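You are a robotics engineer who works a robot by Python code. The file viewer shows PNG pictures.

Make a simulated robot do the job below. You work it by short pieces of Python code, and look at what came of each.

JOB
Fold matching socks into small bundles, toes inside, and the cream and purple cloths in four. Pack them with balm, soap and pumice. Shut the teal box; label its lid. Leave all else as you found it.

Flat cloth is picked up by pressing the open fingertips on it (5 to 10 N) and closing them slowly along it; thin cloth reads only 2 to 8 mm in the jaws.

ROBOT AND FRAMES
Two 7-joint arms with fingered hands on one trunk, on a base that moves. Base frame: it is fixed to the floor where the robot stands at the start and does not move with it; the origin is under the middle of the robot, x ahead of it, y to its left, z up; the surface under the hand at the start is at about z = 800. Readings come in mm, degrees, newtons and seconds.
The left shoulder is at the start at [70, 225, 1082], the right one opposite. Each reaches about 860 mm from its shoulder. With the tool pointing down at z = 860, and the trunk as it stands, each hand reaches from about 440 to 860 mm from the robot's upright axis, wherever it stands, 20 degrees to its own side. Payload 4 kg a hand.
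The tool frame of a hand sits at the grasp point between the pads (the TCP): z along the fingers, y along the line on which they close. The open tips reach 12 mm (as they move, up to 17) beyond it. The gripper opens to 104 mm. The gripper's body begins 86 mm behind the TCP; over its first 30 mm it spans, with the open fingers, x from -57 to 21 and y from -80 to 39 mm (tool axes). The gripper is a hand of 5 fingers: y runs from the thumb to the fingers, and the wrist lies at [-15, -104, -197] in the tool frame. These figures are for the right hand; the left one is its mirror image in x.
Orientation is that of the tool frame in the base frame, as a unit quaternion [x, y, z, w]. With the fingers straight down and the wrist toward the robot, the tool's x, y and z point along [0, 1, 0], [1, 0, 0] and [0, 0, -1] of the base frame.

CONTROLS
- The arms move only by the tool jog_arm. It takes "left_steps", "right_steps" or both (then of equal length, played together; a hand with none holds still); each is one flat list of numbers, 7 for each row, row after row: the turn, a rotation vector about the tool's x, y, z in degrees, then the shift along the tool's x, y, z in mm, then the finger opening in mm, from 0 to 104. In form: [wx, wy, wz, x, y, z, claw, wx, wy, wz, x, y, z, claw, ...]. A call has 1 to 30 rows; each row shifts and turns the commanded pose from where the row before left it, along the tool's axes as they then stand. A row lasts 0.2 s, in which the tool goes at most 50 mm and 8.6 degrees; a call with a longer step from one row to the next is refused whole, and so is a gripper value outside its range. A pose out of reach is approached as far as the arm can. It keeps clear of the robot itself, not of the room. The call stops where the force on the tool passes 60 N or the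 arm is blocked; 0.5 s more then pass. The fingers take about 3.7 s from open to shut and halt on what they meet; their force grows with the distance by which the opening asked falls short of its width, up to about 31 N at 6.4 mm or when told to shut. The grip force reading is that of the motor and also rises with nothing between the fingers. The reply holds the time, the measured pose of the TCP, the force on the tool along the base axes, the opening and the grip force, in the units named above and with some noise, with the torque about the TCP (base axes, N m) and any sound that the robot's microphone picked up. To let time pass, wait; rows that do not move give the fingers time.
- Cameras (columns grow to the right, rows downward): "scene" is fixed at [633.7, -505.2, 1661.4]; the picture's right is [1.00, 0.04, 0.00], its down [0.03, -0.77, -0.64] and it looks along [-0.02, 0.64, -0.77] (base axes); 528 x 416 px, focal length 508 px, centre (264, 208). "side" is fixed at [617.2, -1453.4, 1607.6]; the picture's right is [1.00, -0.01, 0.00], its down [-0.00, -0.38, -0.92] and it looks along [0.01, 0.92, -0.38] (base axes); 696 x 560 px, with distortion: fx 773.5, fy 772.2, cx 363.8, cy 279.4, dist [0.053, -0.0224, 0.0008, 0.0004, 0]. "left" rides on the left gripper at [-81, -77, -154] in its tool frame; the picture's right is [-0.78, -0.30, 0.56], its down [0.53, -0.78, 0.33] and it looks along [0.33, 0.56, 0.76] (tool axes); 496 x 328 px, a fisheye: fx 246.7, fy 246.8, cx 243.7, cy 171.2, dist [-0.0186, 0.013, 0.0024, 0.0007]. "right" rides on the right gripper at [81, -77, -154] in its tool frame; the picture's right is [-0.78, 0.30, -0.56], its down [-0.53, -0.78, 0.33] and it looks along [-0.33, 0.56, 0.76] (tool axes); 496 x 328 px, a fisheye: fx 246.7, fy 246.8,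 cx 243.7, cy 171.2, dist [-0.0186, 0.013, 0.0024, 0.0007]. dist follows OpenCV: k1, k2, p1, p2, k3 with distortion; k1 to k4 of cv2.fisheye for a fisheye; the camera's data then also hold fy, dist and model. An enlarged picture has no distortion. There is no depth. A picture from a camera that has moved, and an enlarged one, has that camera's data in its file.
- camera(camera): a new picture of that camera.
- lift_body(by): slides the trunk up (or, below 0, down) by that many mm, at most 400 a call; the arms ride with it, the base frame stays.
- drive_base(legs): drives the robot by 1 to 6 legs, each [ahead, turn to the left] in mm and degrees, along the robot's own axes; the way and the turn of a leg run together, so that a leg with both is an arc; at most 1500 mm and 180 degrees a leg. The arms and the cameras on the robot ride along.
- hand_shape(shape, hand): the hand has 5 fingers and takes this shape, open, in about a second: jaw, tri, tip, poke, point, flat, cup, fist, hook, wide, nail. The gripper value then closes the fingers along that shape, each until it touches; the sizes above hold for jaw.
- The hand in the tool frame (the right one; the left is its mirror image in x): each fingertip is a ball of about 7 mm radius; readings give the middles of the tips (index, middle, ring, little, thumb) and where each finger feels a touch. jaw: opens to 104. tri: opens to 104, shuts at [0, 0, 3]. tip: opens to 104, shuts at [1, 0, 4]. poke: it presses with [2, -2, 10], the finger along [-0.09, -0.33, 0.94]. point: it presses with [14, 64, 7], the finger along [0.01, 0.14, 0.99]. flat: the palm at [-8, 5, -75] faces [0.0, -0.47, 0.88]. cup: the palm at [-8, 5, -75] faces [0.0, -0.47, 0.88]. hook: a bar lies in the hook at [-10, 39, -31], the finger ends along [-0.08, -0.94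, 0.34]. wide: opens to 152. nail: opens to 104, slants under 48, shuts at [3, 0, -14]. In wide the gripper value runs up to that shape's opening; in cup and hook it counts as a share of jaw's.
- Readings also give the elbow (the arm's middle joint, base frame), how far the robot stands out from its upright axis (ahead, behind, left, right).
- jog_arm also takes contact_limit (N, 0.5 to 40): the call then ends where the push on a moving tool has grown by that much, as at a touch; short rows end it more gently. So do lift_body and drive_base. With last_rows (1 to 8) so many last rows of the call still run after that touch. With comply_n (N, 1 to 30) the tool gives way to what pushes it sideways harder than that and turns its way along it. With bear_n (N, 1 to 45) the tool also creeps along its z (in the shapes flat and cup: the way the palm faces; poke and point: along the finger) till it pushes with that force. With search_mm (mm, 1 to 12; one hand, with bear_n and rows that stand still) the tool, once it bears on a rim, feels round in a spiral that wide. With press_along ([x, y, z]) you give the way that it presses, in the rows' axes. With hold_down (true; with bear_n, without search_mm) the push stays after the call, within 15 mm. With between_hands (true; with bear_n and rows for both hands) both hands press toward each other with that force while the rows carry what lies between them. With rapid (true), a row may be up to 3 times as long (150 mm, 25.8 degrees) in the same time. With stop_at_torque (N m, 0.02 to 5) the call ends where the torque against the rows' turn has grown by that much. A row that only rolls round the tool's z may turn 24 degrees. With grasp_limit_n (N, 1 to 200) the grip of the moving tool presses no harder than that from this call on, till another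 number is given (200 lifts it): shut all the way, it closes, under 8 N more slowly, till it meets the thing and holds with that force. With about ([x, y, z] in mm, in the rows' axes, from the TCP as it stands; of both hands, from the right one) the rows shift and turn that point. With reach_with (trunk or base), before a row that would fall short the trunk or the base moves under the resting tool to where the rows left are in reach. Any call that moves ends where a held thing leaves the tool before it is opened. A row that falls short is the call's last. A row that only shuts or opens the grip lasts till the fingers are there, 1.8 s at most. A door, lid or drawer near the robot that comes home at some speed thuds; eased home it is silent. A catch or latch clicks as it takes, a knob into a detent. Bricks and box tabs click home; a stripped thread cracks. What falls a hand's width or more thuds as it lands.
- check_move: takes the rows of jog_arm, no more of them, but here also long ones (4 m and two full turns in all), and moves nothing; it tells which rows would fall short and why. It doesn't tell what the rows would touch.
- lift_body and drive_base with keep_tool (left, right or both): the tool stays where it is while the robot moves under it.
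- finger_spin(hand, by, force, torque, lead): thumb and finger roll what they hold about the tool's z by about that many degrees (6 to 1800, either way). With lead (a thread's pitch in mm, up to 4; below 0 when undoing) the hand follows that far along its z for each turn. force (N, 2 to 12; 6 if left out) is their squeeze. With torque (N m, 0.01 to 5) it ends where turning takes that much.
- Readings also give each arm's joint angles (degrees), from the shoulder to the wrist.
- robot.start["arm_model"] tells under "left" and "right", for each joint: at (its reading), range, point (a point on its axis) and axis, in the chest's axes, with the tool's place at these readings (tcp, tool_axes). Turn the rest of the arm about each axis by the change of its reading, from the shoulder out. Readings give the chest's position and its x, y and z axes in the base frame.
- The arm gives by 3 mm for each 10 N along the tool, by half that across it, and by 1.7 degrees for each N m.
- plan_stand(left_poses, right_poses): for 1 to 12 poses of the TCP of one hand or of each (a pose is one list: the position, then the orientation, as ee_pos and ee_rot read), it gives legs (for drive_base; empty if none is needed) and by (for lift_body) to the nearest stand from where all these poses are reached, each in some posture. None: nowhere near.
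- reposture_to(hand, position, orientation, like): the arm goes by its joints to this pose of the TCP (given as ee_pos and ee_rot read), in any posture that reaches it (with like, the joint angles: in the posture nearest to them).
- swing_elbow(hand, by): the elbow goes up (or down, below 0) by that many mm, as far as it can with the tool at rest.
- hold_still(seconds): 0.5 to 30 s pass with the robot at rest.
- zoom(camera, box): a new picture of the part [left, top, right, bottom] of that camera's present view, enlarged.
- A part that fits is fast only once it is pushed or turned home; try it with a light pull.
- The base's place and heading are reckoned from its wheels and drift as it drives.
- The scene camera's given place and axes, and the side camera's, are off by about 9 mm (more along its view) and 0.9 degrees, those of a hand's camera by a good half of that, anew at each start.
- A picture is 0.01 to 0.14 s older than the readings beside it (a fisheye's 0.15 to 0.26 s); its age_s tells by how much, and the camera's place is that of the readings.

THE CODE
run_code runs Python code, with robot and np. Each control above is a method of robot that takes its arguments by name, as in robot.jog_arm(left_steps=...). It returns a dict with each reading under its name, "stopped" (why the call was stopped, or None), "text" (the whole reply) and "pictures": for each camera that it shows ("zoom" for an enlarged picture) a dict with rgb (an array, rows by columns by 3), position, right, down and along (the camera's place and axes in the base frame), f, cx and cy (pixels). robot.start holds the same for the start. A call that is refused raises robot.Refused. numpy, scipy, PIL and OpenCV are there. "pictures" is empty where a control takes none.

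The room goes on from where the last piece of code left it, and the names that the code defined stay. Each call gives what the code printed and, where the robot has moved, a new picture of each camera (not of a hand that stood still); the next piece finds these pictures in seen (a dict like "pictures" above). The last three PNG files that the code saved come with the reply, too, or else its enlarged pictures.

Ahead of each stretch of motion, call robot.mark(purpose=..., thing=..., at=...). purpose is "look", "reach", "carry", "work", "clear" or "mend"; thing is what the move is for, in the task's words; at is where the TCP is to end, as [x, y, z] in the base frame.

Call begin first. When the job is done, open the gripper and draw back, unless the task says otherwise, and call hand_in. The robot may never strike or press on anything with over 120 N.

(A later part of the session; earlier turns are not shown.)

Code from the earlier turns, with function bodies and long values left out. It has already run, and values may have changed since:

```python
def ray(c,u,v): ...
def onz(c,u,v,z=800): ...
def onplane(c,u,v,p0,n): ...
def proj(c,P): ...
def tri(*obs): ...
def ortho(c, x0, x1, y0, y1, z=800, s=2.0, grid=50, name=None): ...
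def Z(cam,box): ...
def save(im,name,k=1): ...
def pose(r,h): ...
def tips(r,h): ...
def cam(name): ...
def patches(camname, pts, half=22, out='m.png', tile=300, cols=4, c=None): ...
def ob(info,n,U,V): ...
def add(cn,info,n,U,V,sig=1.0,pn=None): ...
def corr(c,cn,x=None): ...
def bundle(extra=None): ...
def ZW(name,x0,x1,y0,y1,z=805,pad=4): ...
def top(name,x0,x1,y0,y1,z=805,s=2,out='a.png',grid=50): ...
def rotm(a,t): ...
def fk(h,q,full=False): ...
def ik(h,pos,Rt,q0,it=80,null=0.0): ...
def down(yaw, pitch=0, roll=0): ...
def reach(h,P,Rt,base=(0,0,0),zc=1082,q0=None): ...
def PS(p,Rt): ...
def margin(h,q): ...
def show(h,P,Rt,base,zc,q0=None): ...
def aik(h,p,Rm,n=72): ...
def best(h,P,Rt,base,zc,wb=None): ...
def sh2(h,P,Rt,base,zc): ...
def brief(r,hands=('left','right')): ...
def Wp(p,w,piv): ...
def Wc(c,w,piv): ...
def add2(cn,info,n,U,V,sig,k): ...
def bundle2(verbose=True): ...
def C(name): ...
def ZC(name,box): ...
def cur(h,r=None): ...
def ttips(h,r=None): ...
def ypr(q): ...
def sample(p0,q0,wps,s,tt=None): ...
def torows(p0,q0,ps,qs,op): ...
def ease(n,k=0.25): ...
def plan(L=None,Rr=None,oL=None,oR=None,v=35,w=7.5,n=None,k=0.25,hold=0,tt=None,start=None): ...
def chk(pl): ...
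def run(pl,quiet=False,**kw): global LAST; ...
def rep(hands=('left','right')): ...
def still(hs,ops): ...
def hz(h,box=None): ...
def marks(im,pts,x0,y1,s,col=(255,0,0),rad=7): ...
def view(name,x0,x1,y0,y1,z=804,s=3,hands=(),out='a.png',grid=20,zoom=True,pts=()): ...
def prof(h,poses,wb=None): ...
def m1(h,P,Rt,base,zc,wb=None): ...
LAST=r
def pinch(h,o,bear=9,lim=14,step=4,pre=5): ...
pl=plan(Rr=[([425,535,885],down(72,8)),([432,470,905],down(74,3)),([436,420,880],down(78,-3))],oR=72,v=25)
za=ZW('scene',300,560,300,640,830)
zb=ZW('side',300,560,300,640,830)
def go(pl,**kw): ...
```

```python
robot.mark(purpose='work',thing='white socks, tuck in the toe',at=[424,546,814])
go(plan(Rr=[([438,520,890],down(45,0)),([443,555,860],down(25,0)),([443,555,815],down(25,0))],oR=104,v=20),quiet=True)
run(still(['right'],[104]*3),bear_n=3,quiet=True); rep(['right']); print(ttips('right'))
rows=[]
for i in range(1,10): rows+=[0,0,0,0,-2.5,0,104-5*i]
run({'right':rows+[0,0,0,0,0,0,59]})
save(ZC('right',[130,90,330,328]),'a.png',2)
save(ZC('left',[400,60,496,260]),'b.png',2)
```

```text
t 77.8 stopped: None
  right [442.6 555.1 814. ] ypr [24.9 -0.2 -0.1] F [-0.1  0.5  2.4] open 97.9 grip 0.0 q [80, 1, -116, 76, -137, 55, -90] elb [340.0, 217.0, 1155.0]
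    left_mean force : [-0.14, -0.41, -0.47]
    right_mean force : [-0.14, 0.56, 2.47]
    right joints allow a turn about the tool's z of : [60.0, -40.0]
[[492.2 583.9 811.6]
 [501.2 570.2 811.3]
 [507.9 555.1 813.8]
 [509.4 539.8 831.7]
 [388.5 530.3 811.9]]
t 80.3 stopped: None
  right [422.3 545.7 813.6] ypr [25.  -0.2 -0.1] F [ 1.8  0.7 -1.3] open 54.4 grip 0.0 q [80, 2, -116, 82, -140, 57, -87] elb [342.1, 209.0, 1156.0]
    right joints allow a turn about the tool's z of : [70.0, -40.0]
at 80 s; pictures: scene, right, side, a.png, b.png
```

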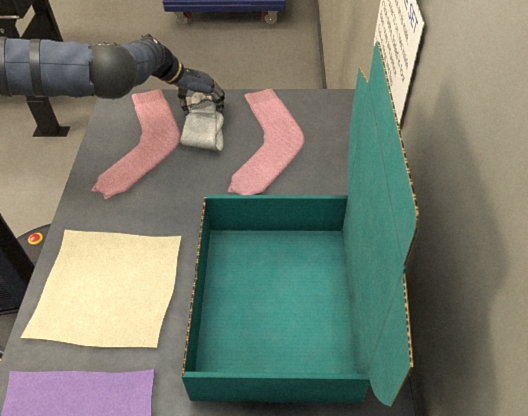

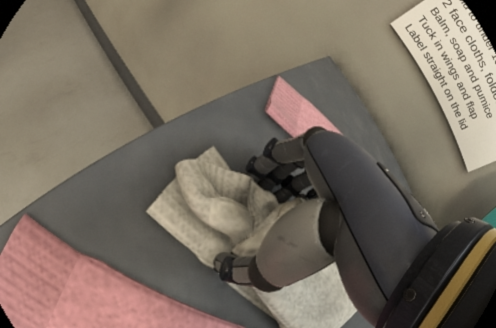

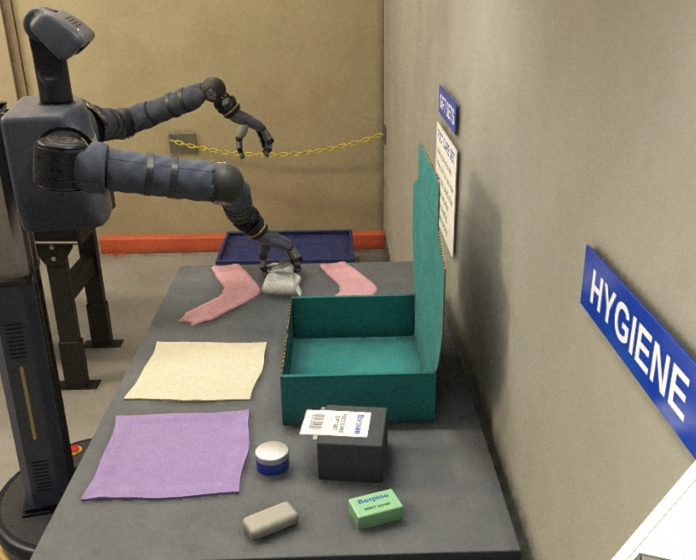

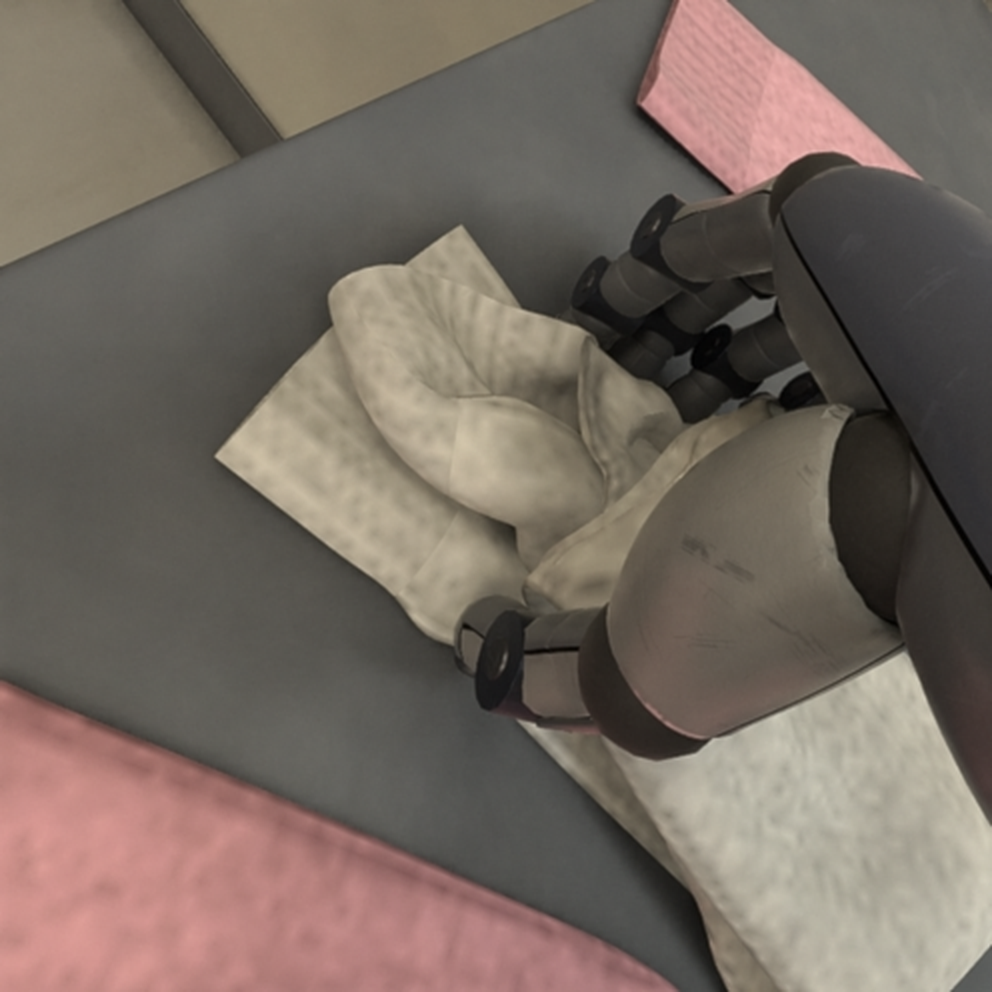

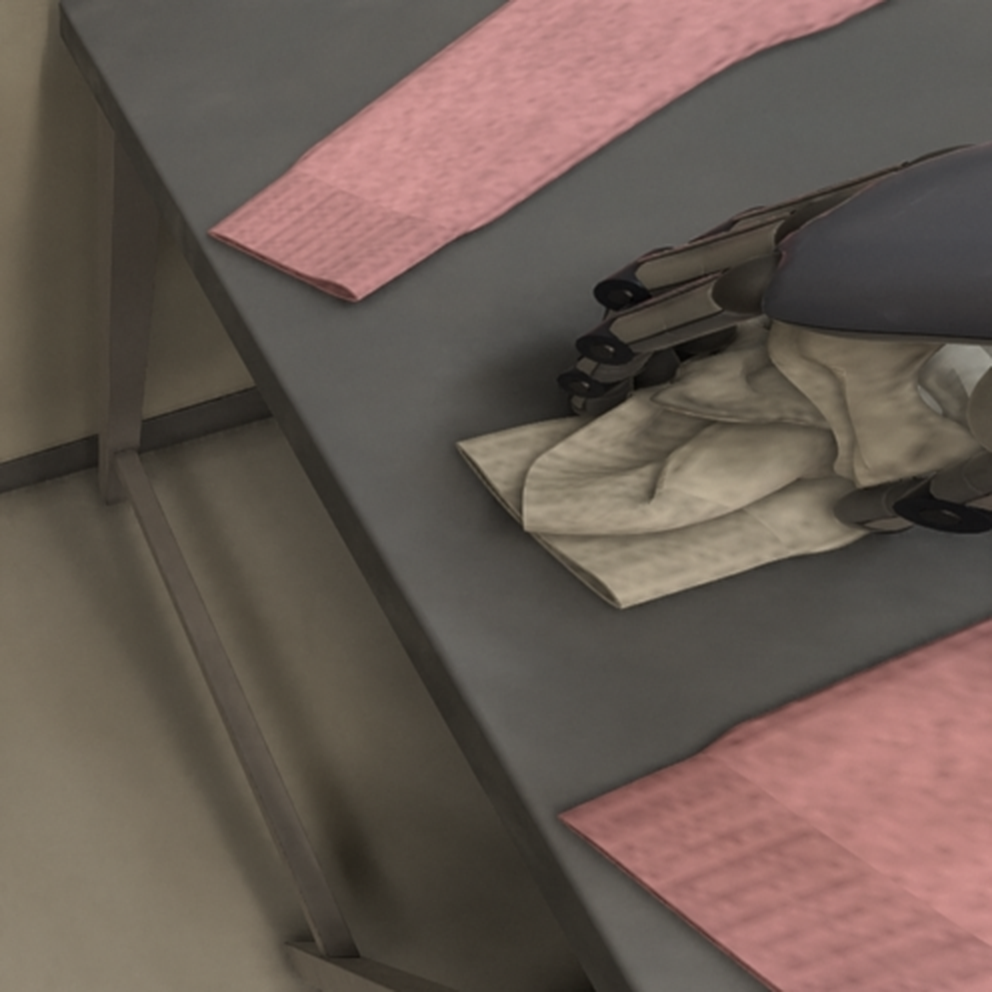

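```python
robot.mark(purpose='reach',thing='white socks, creased end',at=[435,417,815])
pl=plan(Rr=[([427,548,835],down(25,0)),([430,535,885],down(35,0)),([434,450,890],down(58,-3)),([435,416,855],down(66,-5))],oR=[68,68,48,45],v=22)
go(pl)
save(ZW('scene',300,560,300,640,830),'a.png',1.8); save(ZW('side',300,560,300,640,830),'b.png',1.4)
view('right',320,540,300,650,z=812,zoom=False,hands=['right'],out='c.png',s=2.5);
```

```text
t 84.0 stopped: None
  right [435.  415.4 855.2] ypr [66.1 -4.6  0.2] F [ 0.3 -0.3  0.8] open 45.4 grip 0.1 q [93, 31, -127, 100, -131, 18, -132] elb [344.0, 47.0, 1223.0]
    right joints allow a turn about the tool's z of : [360.0, -10.0]
at 84 s; pictures: scene, right, side, a.png, b.png, c.png
```

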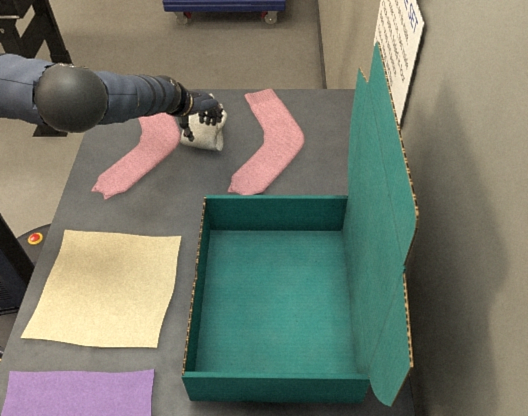

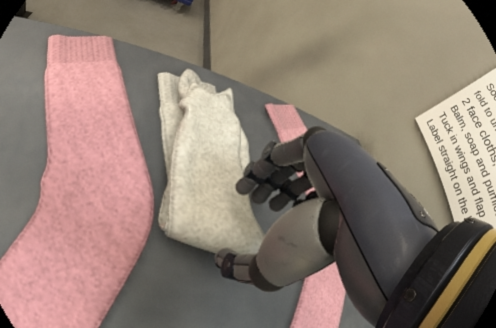

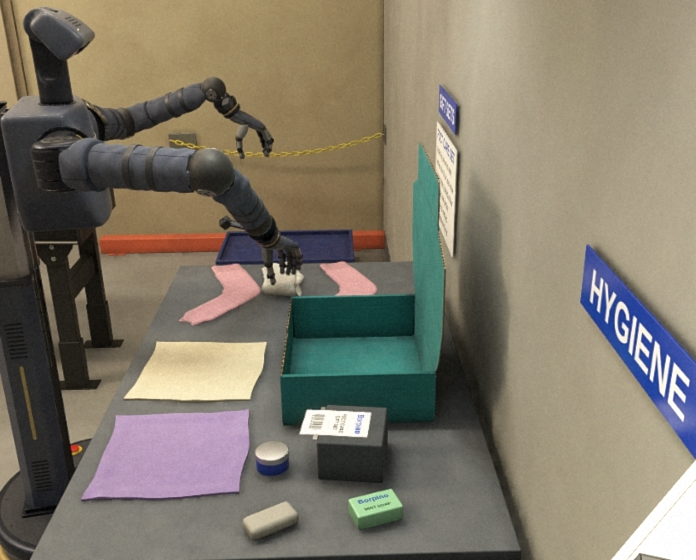

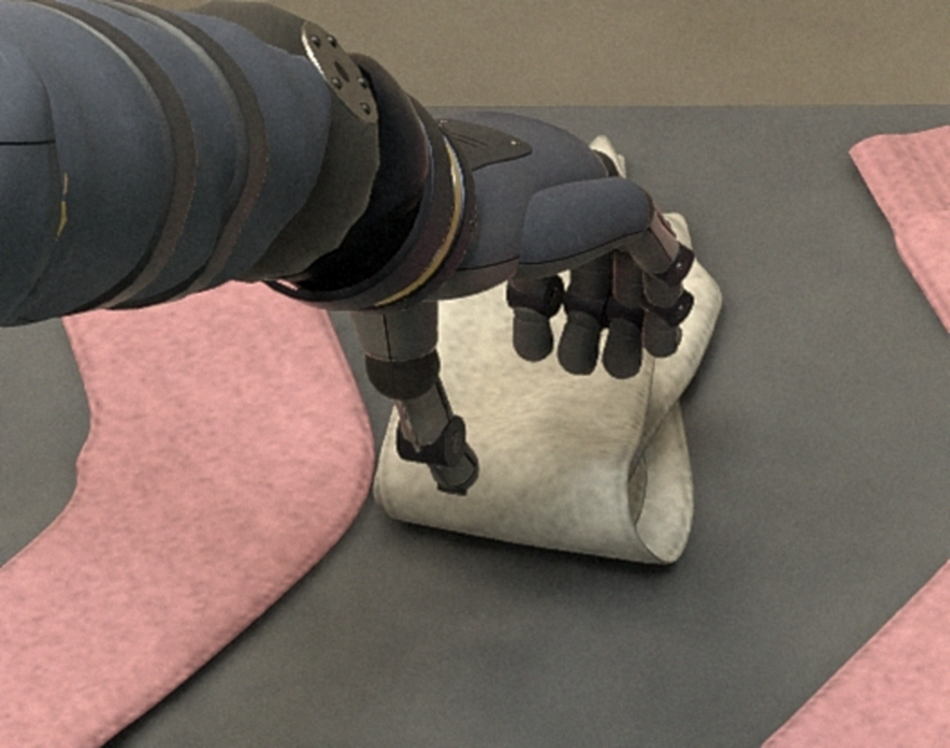

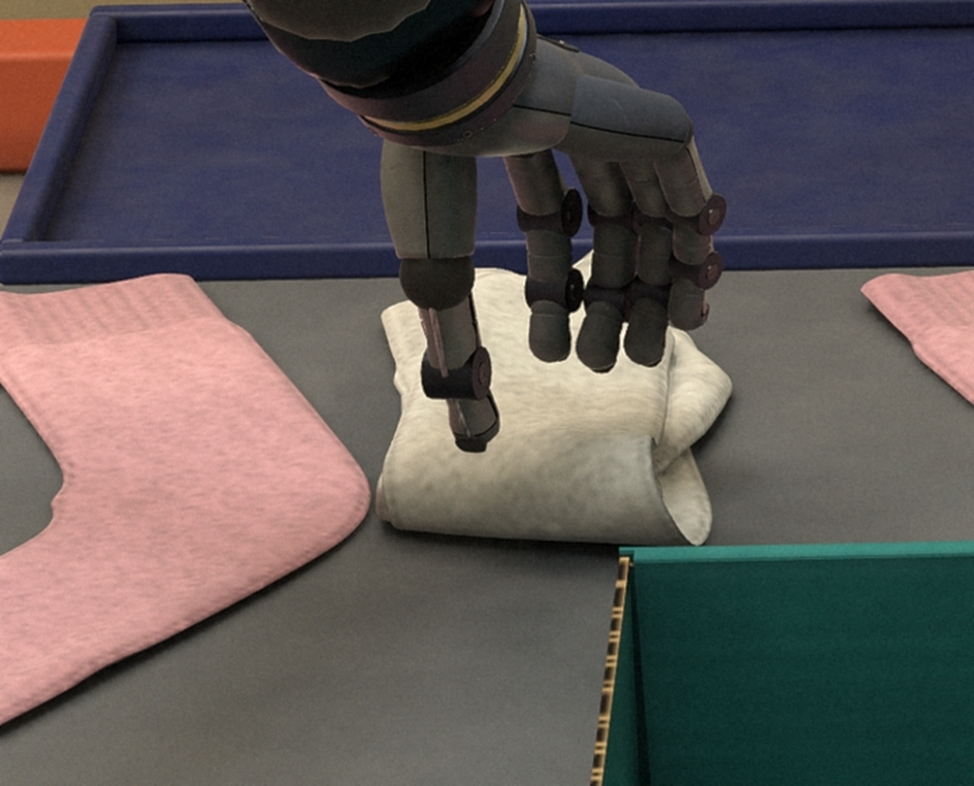

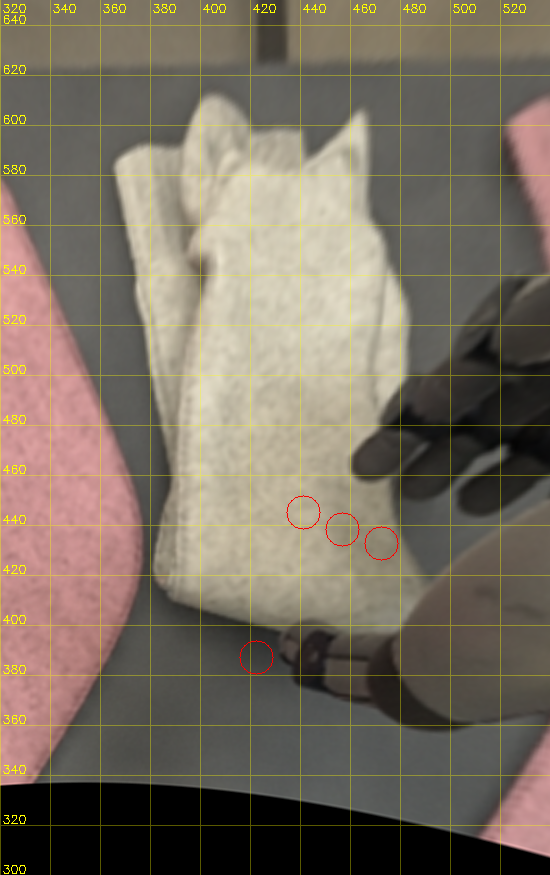

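```python
za=ZC('right',[140,50,280,220]); zb=ZC('left',[420,90,496,240])
save(za,'a.png',2); save(zb,'b.png',2)
```

```text
at 84 s; pictures: a.png, b.png
```

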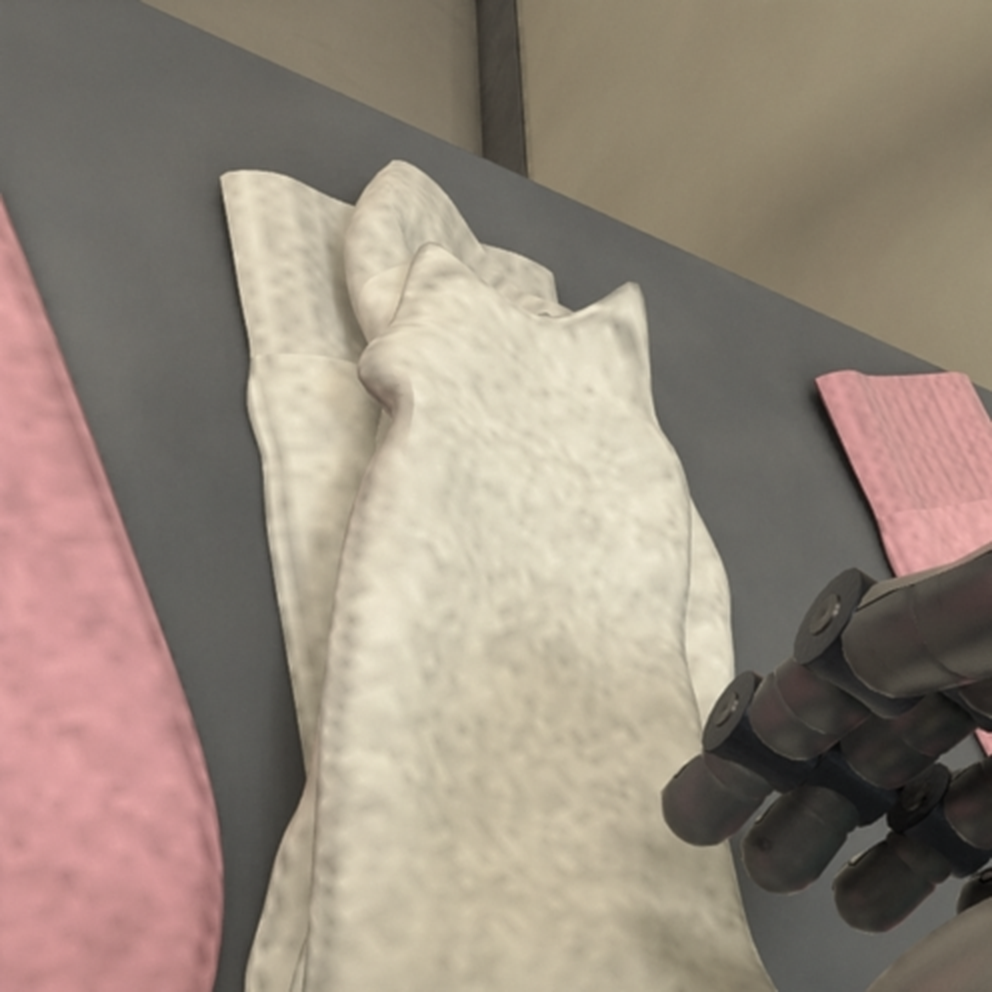

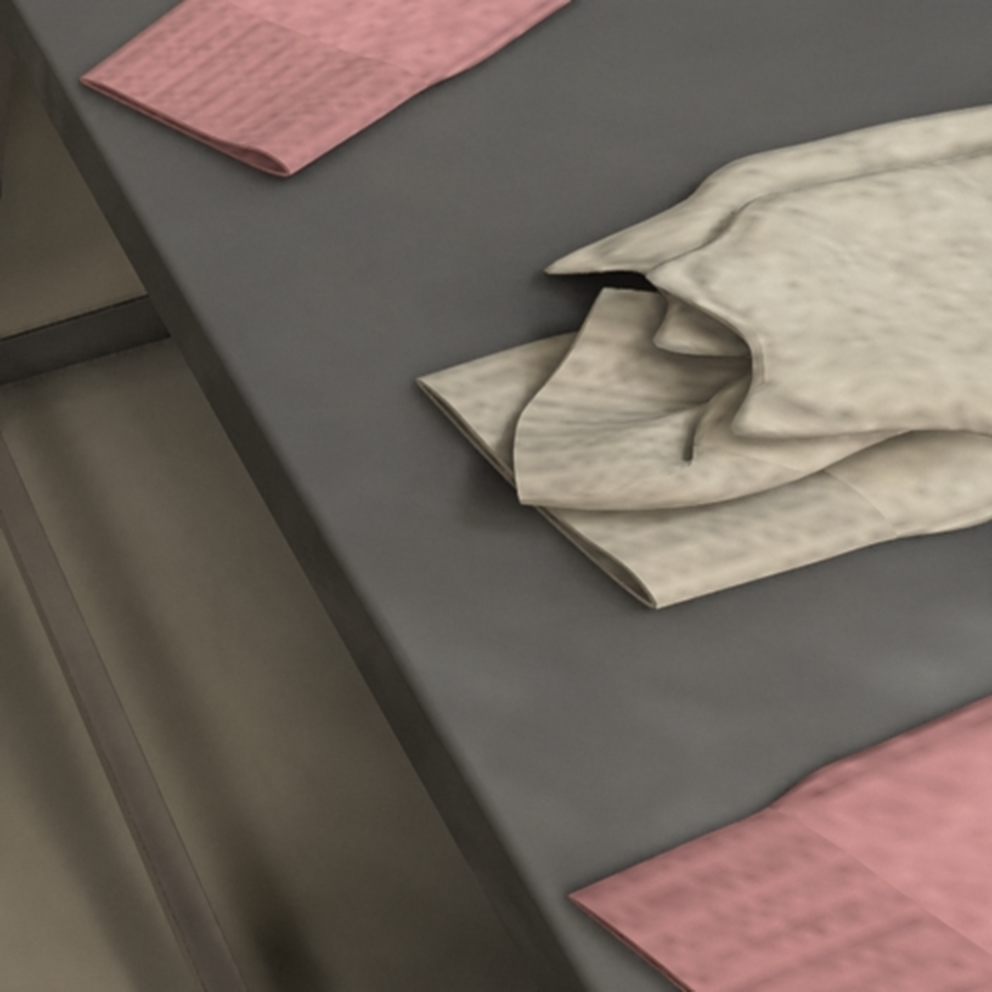

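```python
for n,a,b in [('outer horn',(636,283),(647,272)),('inner horn',(428,243),(733,430)),('cuff in',(221,180),(657,606)),('cuff out',(552,273),(418,381)),('ridge',(397,160),(519,498))]:
    print(n,tri((za,a[0]/2,a[1]/2),(zb,b[0]/2,b[1]/2)))
print('lower toe horn',onz(zb,545/2,272/2,815),onz(zb,545/2,272/2,825))
```

```text
outer horn (array([449.6, 574.8, 837.5]), [2.1, 2.1])
inner horn (array([406.3, 574. , 825.7]), [2.0, 2.0])
cuff in (array([369.9, 593.2, 802.9]), [1.5, 1.5])
cuff out (array([448.7, 608.2, 802.5]), [1.2, 1.2])
ridge (array([403.2, 608.5, 813.8]), [1.1, 1.1])
lower toe horn [469.4 577.9 815. ] [464.9 582.9 825. ]
at 84 s; pictures: none, as the robot has not moved
```

```python
go(plan(Rr=[([433,419,817],down(68,-6))],v=10),quiet=True)
pinch('right',45,bear=8)
print(LAST['right_fingertips'])
save(hz('right',[100,80,330,320]),'a.png',2); save(ZW('side',330,540,330,560,830),'b.png',1.3)
```

```text
t 90.2 stopped: None
  right [433.8 422.1 816.3] ypr [68.  -6.5 -0.1] F [ 0.5 -0.5  8.8] open 14.4 grip 14.0 q [85, 30, -123, 95, -138, 15, -133] elb [342.0, 49.0, 1182.0]
    left_mean force : [-0.44, 0.03, -0.26]
    right_mean force : [0.28, -1.76, 7.2]
    right joints allow a turn about the tool's z of : [360.0, -20.0]
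[[5.7, 14.0, 4.1], [-11.4, 13.8, 2.3], [-27.1, 10.3, 0.8], [-41.7, 11.9, -12.0], [1.0, -4.0, 0.0]]
at 90 s; pictures: scene, right, side, a.png, b.png
```

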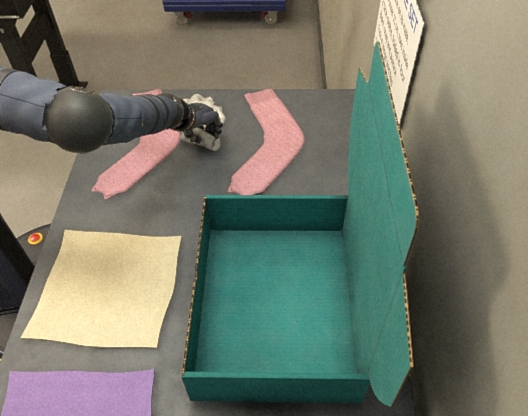

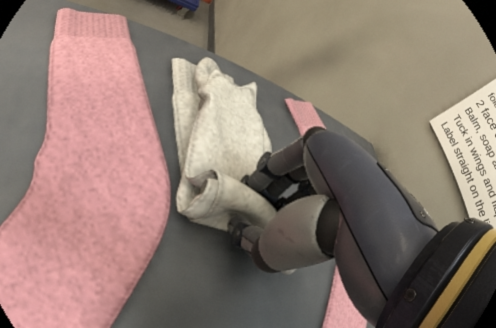

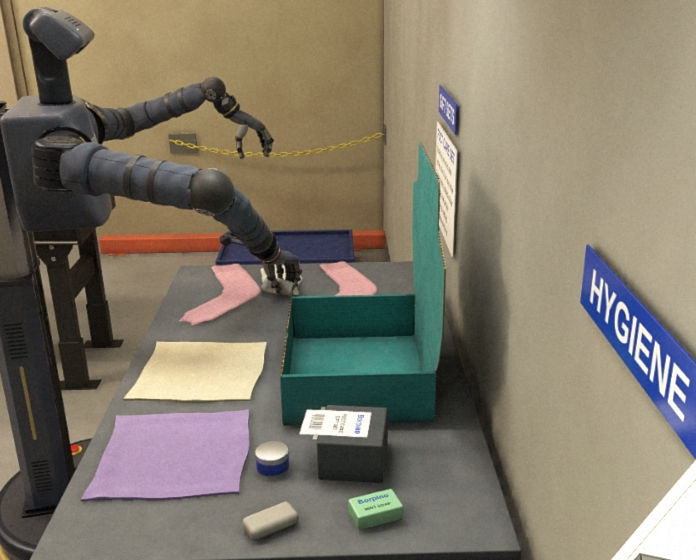

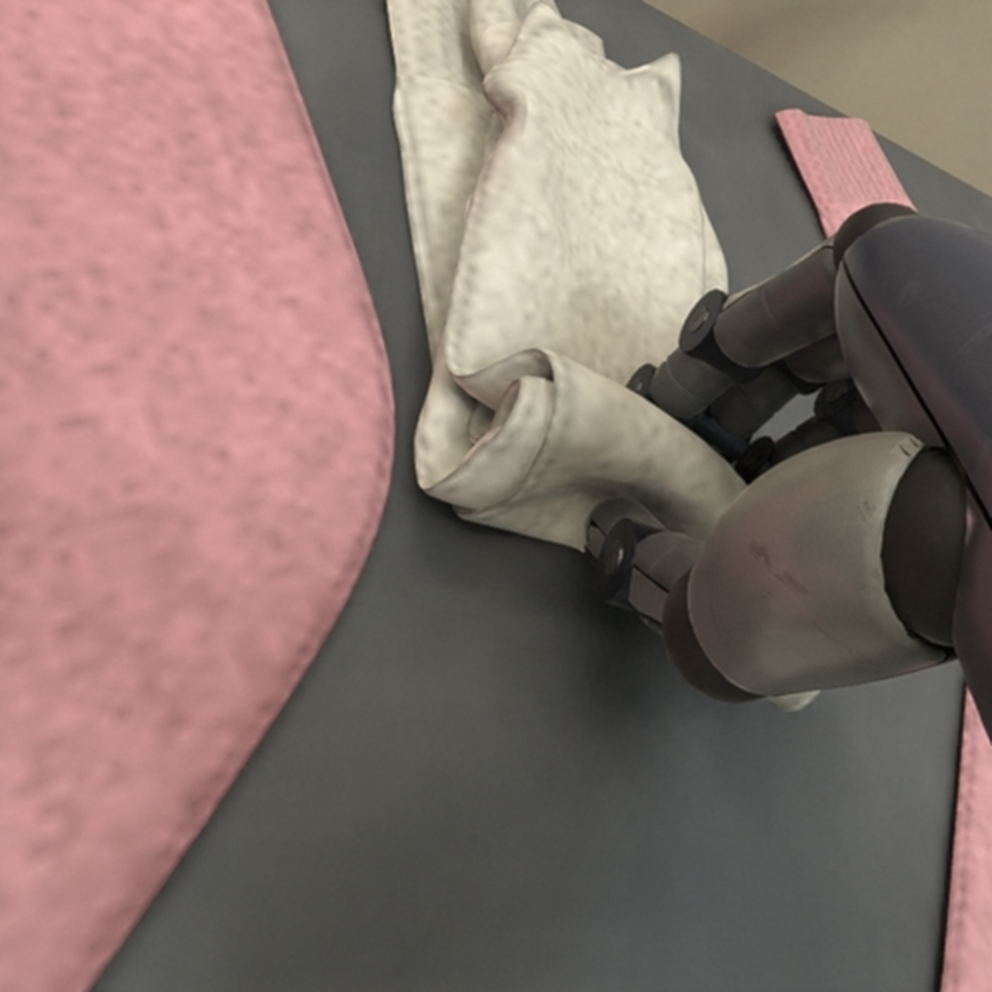

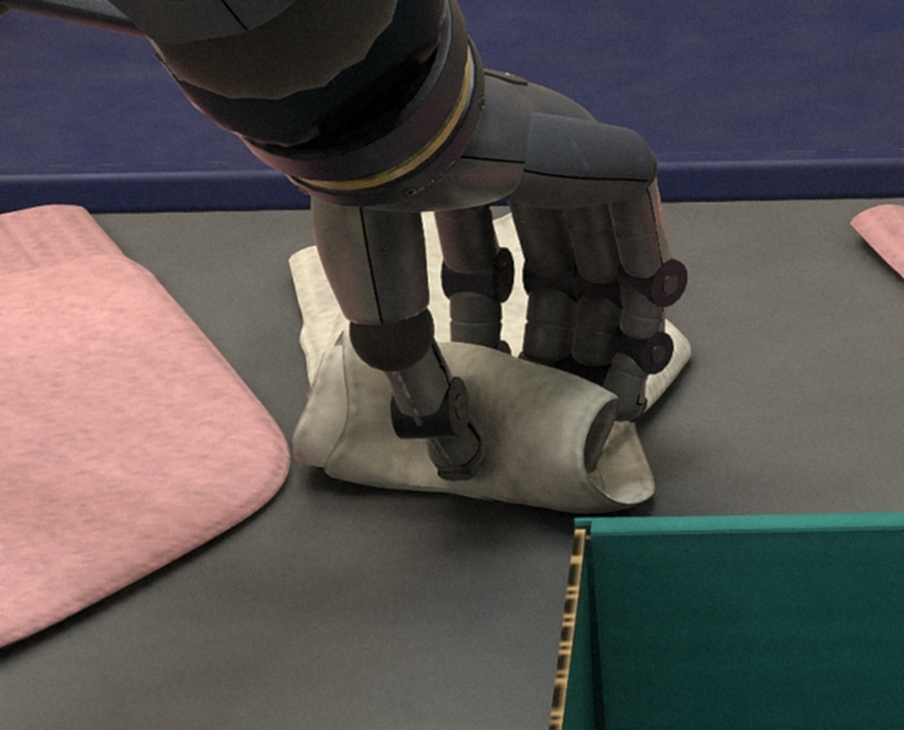

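```python
robot.mark(purpose='work',thing='white socks, second fold',at=[430,562,865])
for yaw,pit in [(74,20),(70,20),(66,20),(66,12),(62,15)]:
    pl=plan(Rr=[([434,432,858],down(68,0)),([433,475,897],down(68,pit*.4)),([431,530,897],down((68+yaw)/2,pit*.8)),([430,560,868],down(yaw,pit))],v=14)
    t=robot.check_move(right_steps=pl['right'])['text']; print(yaw,pit,t[:60])
    if 'every row' in t: break
go(pl)
save(ZW('scene',330,540,400,660,840),'a.png',1.8); save(ZW('side',330,540,400,660,840),'b.png',1.4); save(ZC('left',[420,90,496,240]),'c.png',2)
```

```text
74 20 right hand would fall short: row 16, 17, 18, 19 (row 16: joi
70 20 right hand would fall short: row 19 (row 19: joint 7 at its 
66 20 every row is in reach
right fingertips at the last pose, as 
t 94.9 stopped: None
  right [430.1 557.8 862.1] ypr [66.1 20.4 -0. ] F [ 1.4 -0.5  1.9] open 12.2 grip 13.4 q [86, -4, -111, 60, -86, 54, -169] elb [338.0, 243.0, 1188.0]
    right joints allow a turn about the tool's z of : [60.0, 0.0]
at 95 s; pictures: scene, right, side, a.png, b.png, c.png
```

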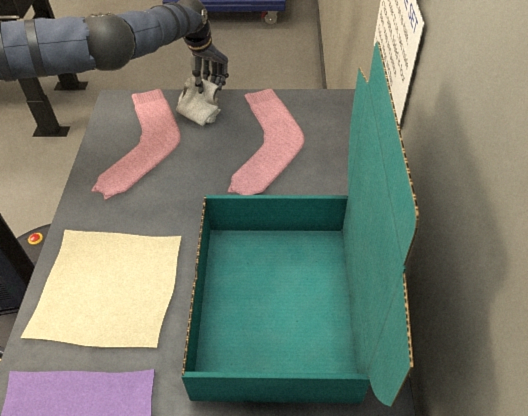

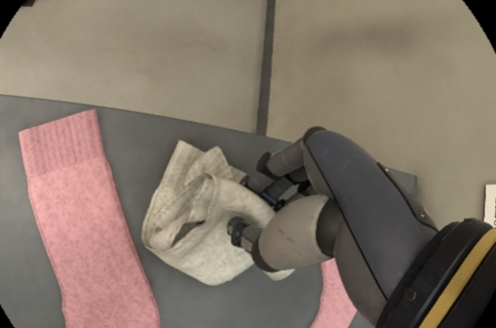

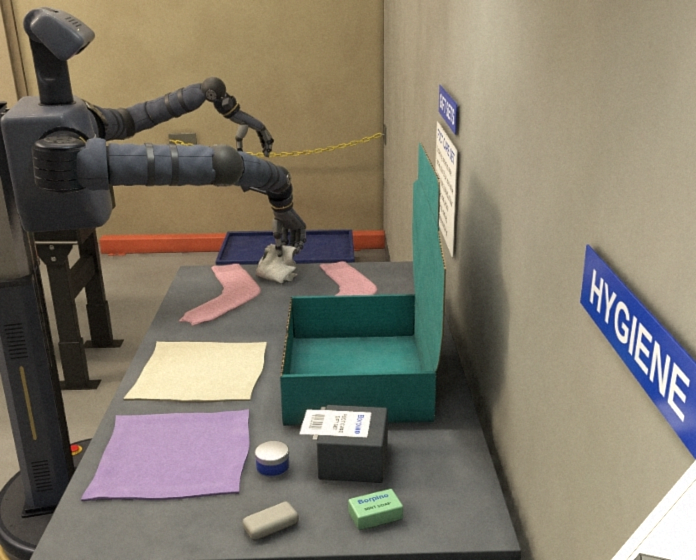

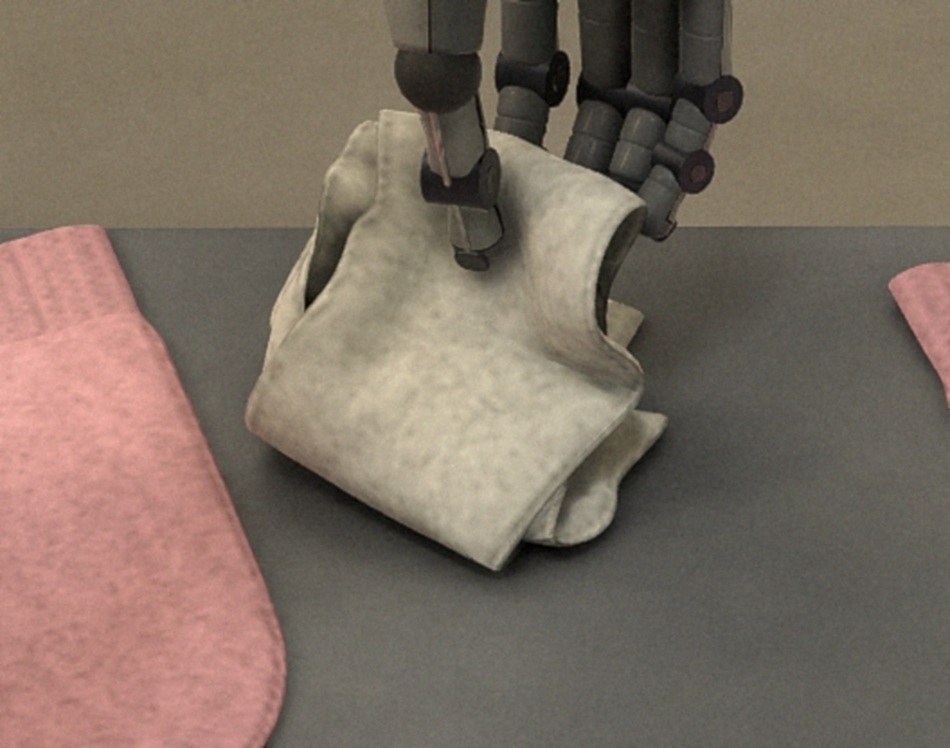

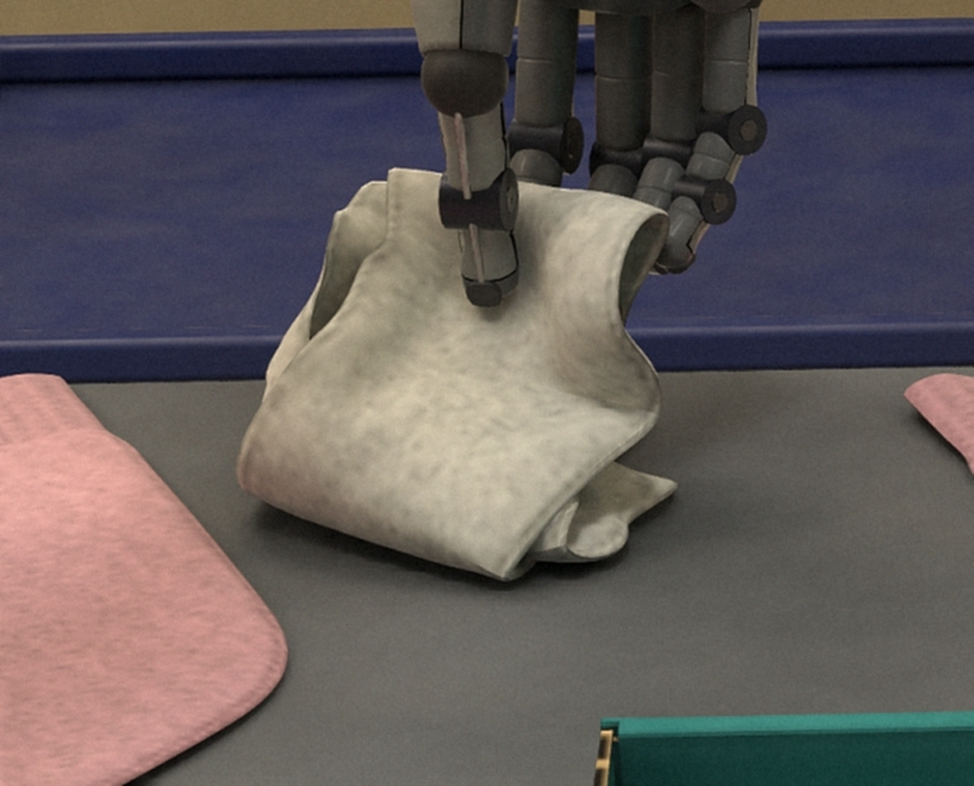

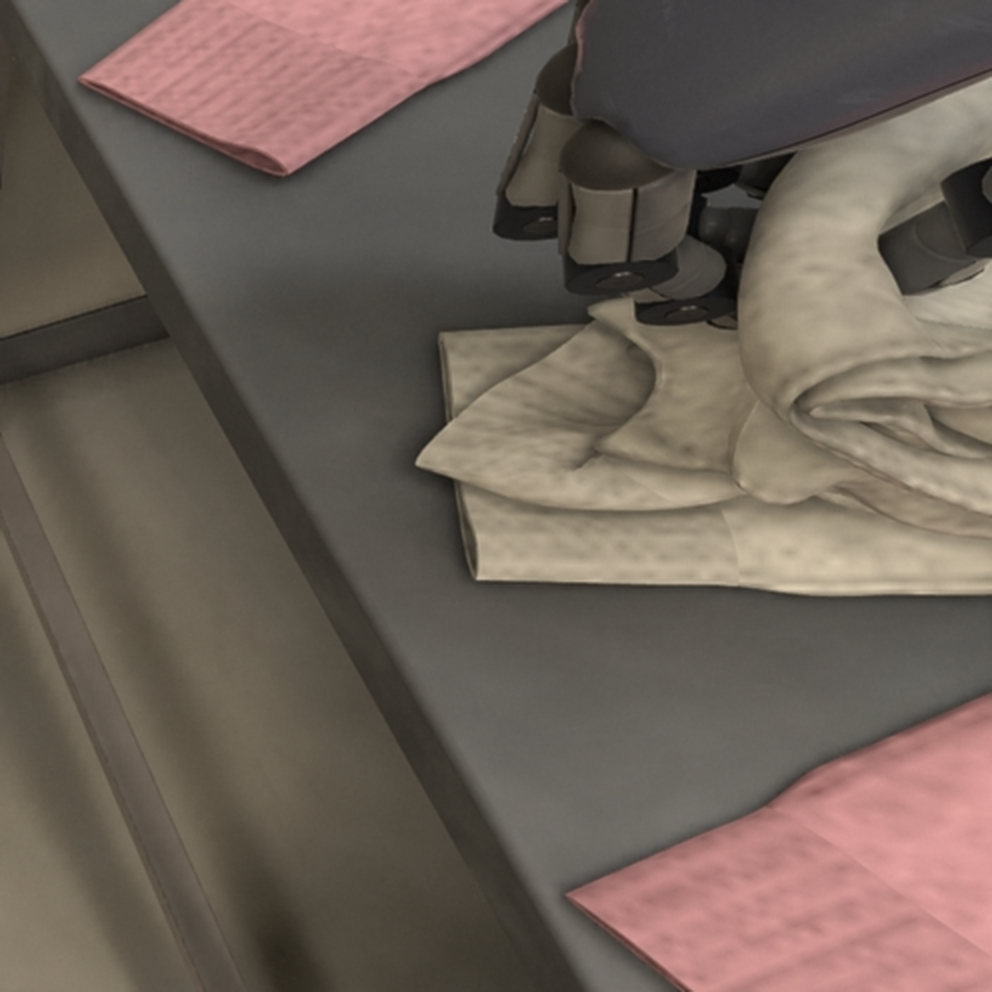

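```python
za=ZW('scene',330,540,400,660,840); zb=ZW('side',330,540,400,660,840); zc=ZC('left',[420,90,496,240])
for n,a,b in [('side horn',(667,421),(677,487)),('crease in',(247,420),(240,478)),('crease out',(498,571),(512,580)),('shoulder',(590,540),(605,555)),('flap out',(642,385),(660,408)),('loop out',(645,207),(668,215)),('loop in',(380,111),(389,169))]:
    print(n,tri((za,a[0]/1.8,a[1]/1.8),(zb,b[0]/1.4,b[1]/1.4)))
for n,u,v,z in [('cuff out',440,333,803),('cuff in',477,579,803),('ridge',416,462,815),('horn out',592,308,830),('horn in',603,447,825)]: print(n,onz(zc,u/2,v/2,z))
print(onz(za,645/1.8,315/1.8,803))
view('right',320,540,450,650,z=810,zoom=False,hands=['right'],out='c.png',s=3);
```

```text
side horn (array([473.6, 552.3, 802.2]), [0.1, 0.1])
crease in (array([359.5, 537.9, 812.4]), [0.7, 0.7])
crease out (array([434.3, 486. , 803.8]), [0.8, 0.8])
shoulder (array([458. , 497. , 805.8]), [0.4, 0.4])
flap out (array([471.6, 527.6, 834.4]), [0.3, 0.3])
loop out (array([475. , 541. , 883.1]), [0.1, 0.1])
loop in (array([398.5, 585.3, 881. ]), [0.1, 0.1])
cuff out [463.2 597.6 803. ]
cuff in [385.7 619.8 803. ]
ridge [419.9 622.3 815. ]
horn out [448.1 581.9 830. ]
horn in [410.3 593.6 825. ]
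[463.1 598.5 803. ]
at 95 s; pictures: c.png
```

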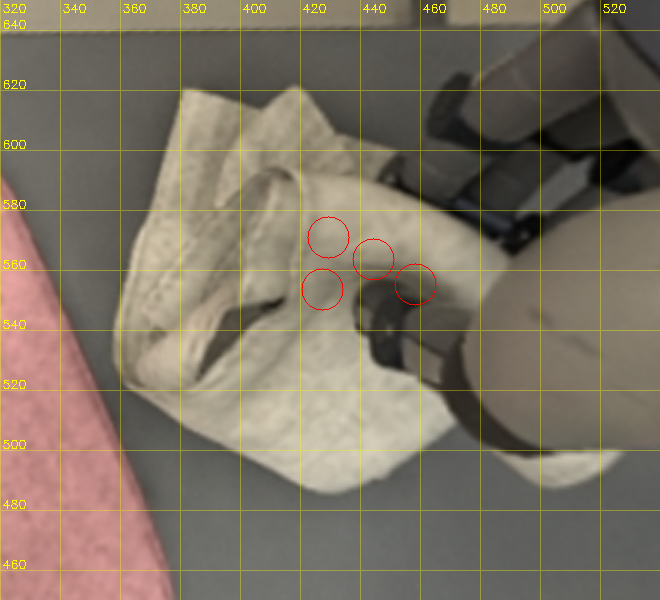

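```python
go(plan(Rr=[([440,566,848],down(62,22))],v=6),quiet=True)
robot.mark(purpose='clear',thing='white bundle',at=[455,585,905])
go(plan(Rr=[([447,578,856],down(62,22))],oR=[44],n=7,k=0),quiet=True)
go(plan(Rr=[([454,590,885],down(60,18)),([480,540,935],down(45,8)),([540,420,920],down(20,0))],oR=60,v=30))
za=ZW('scene',330,540,440,660,830); zb=ZW('side',330,540,440,660,830); zc=ZC('left',[420,90,496,240])
save(za,'a.png',1.8); save(zb,'b.png',1.4); save(zc,'c.png',2)
```

```text
t 101.1 stopped: None
  right [539.3 420.  919.8] ypr [19.7  0.1 -0.1] F [-2.3  1.3  0.9] open 58.7 grip 0.1 q [84, 26, -100, 88, -130, 60, -111] elb [350.0, 78.0, 1186.0]
    right joints allow a turn about the tool's z of : [110.0, -30.0]
at 101 s; pictures: scene, right, side, a.png, b.png, c.png
```

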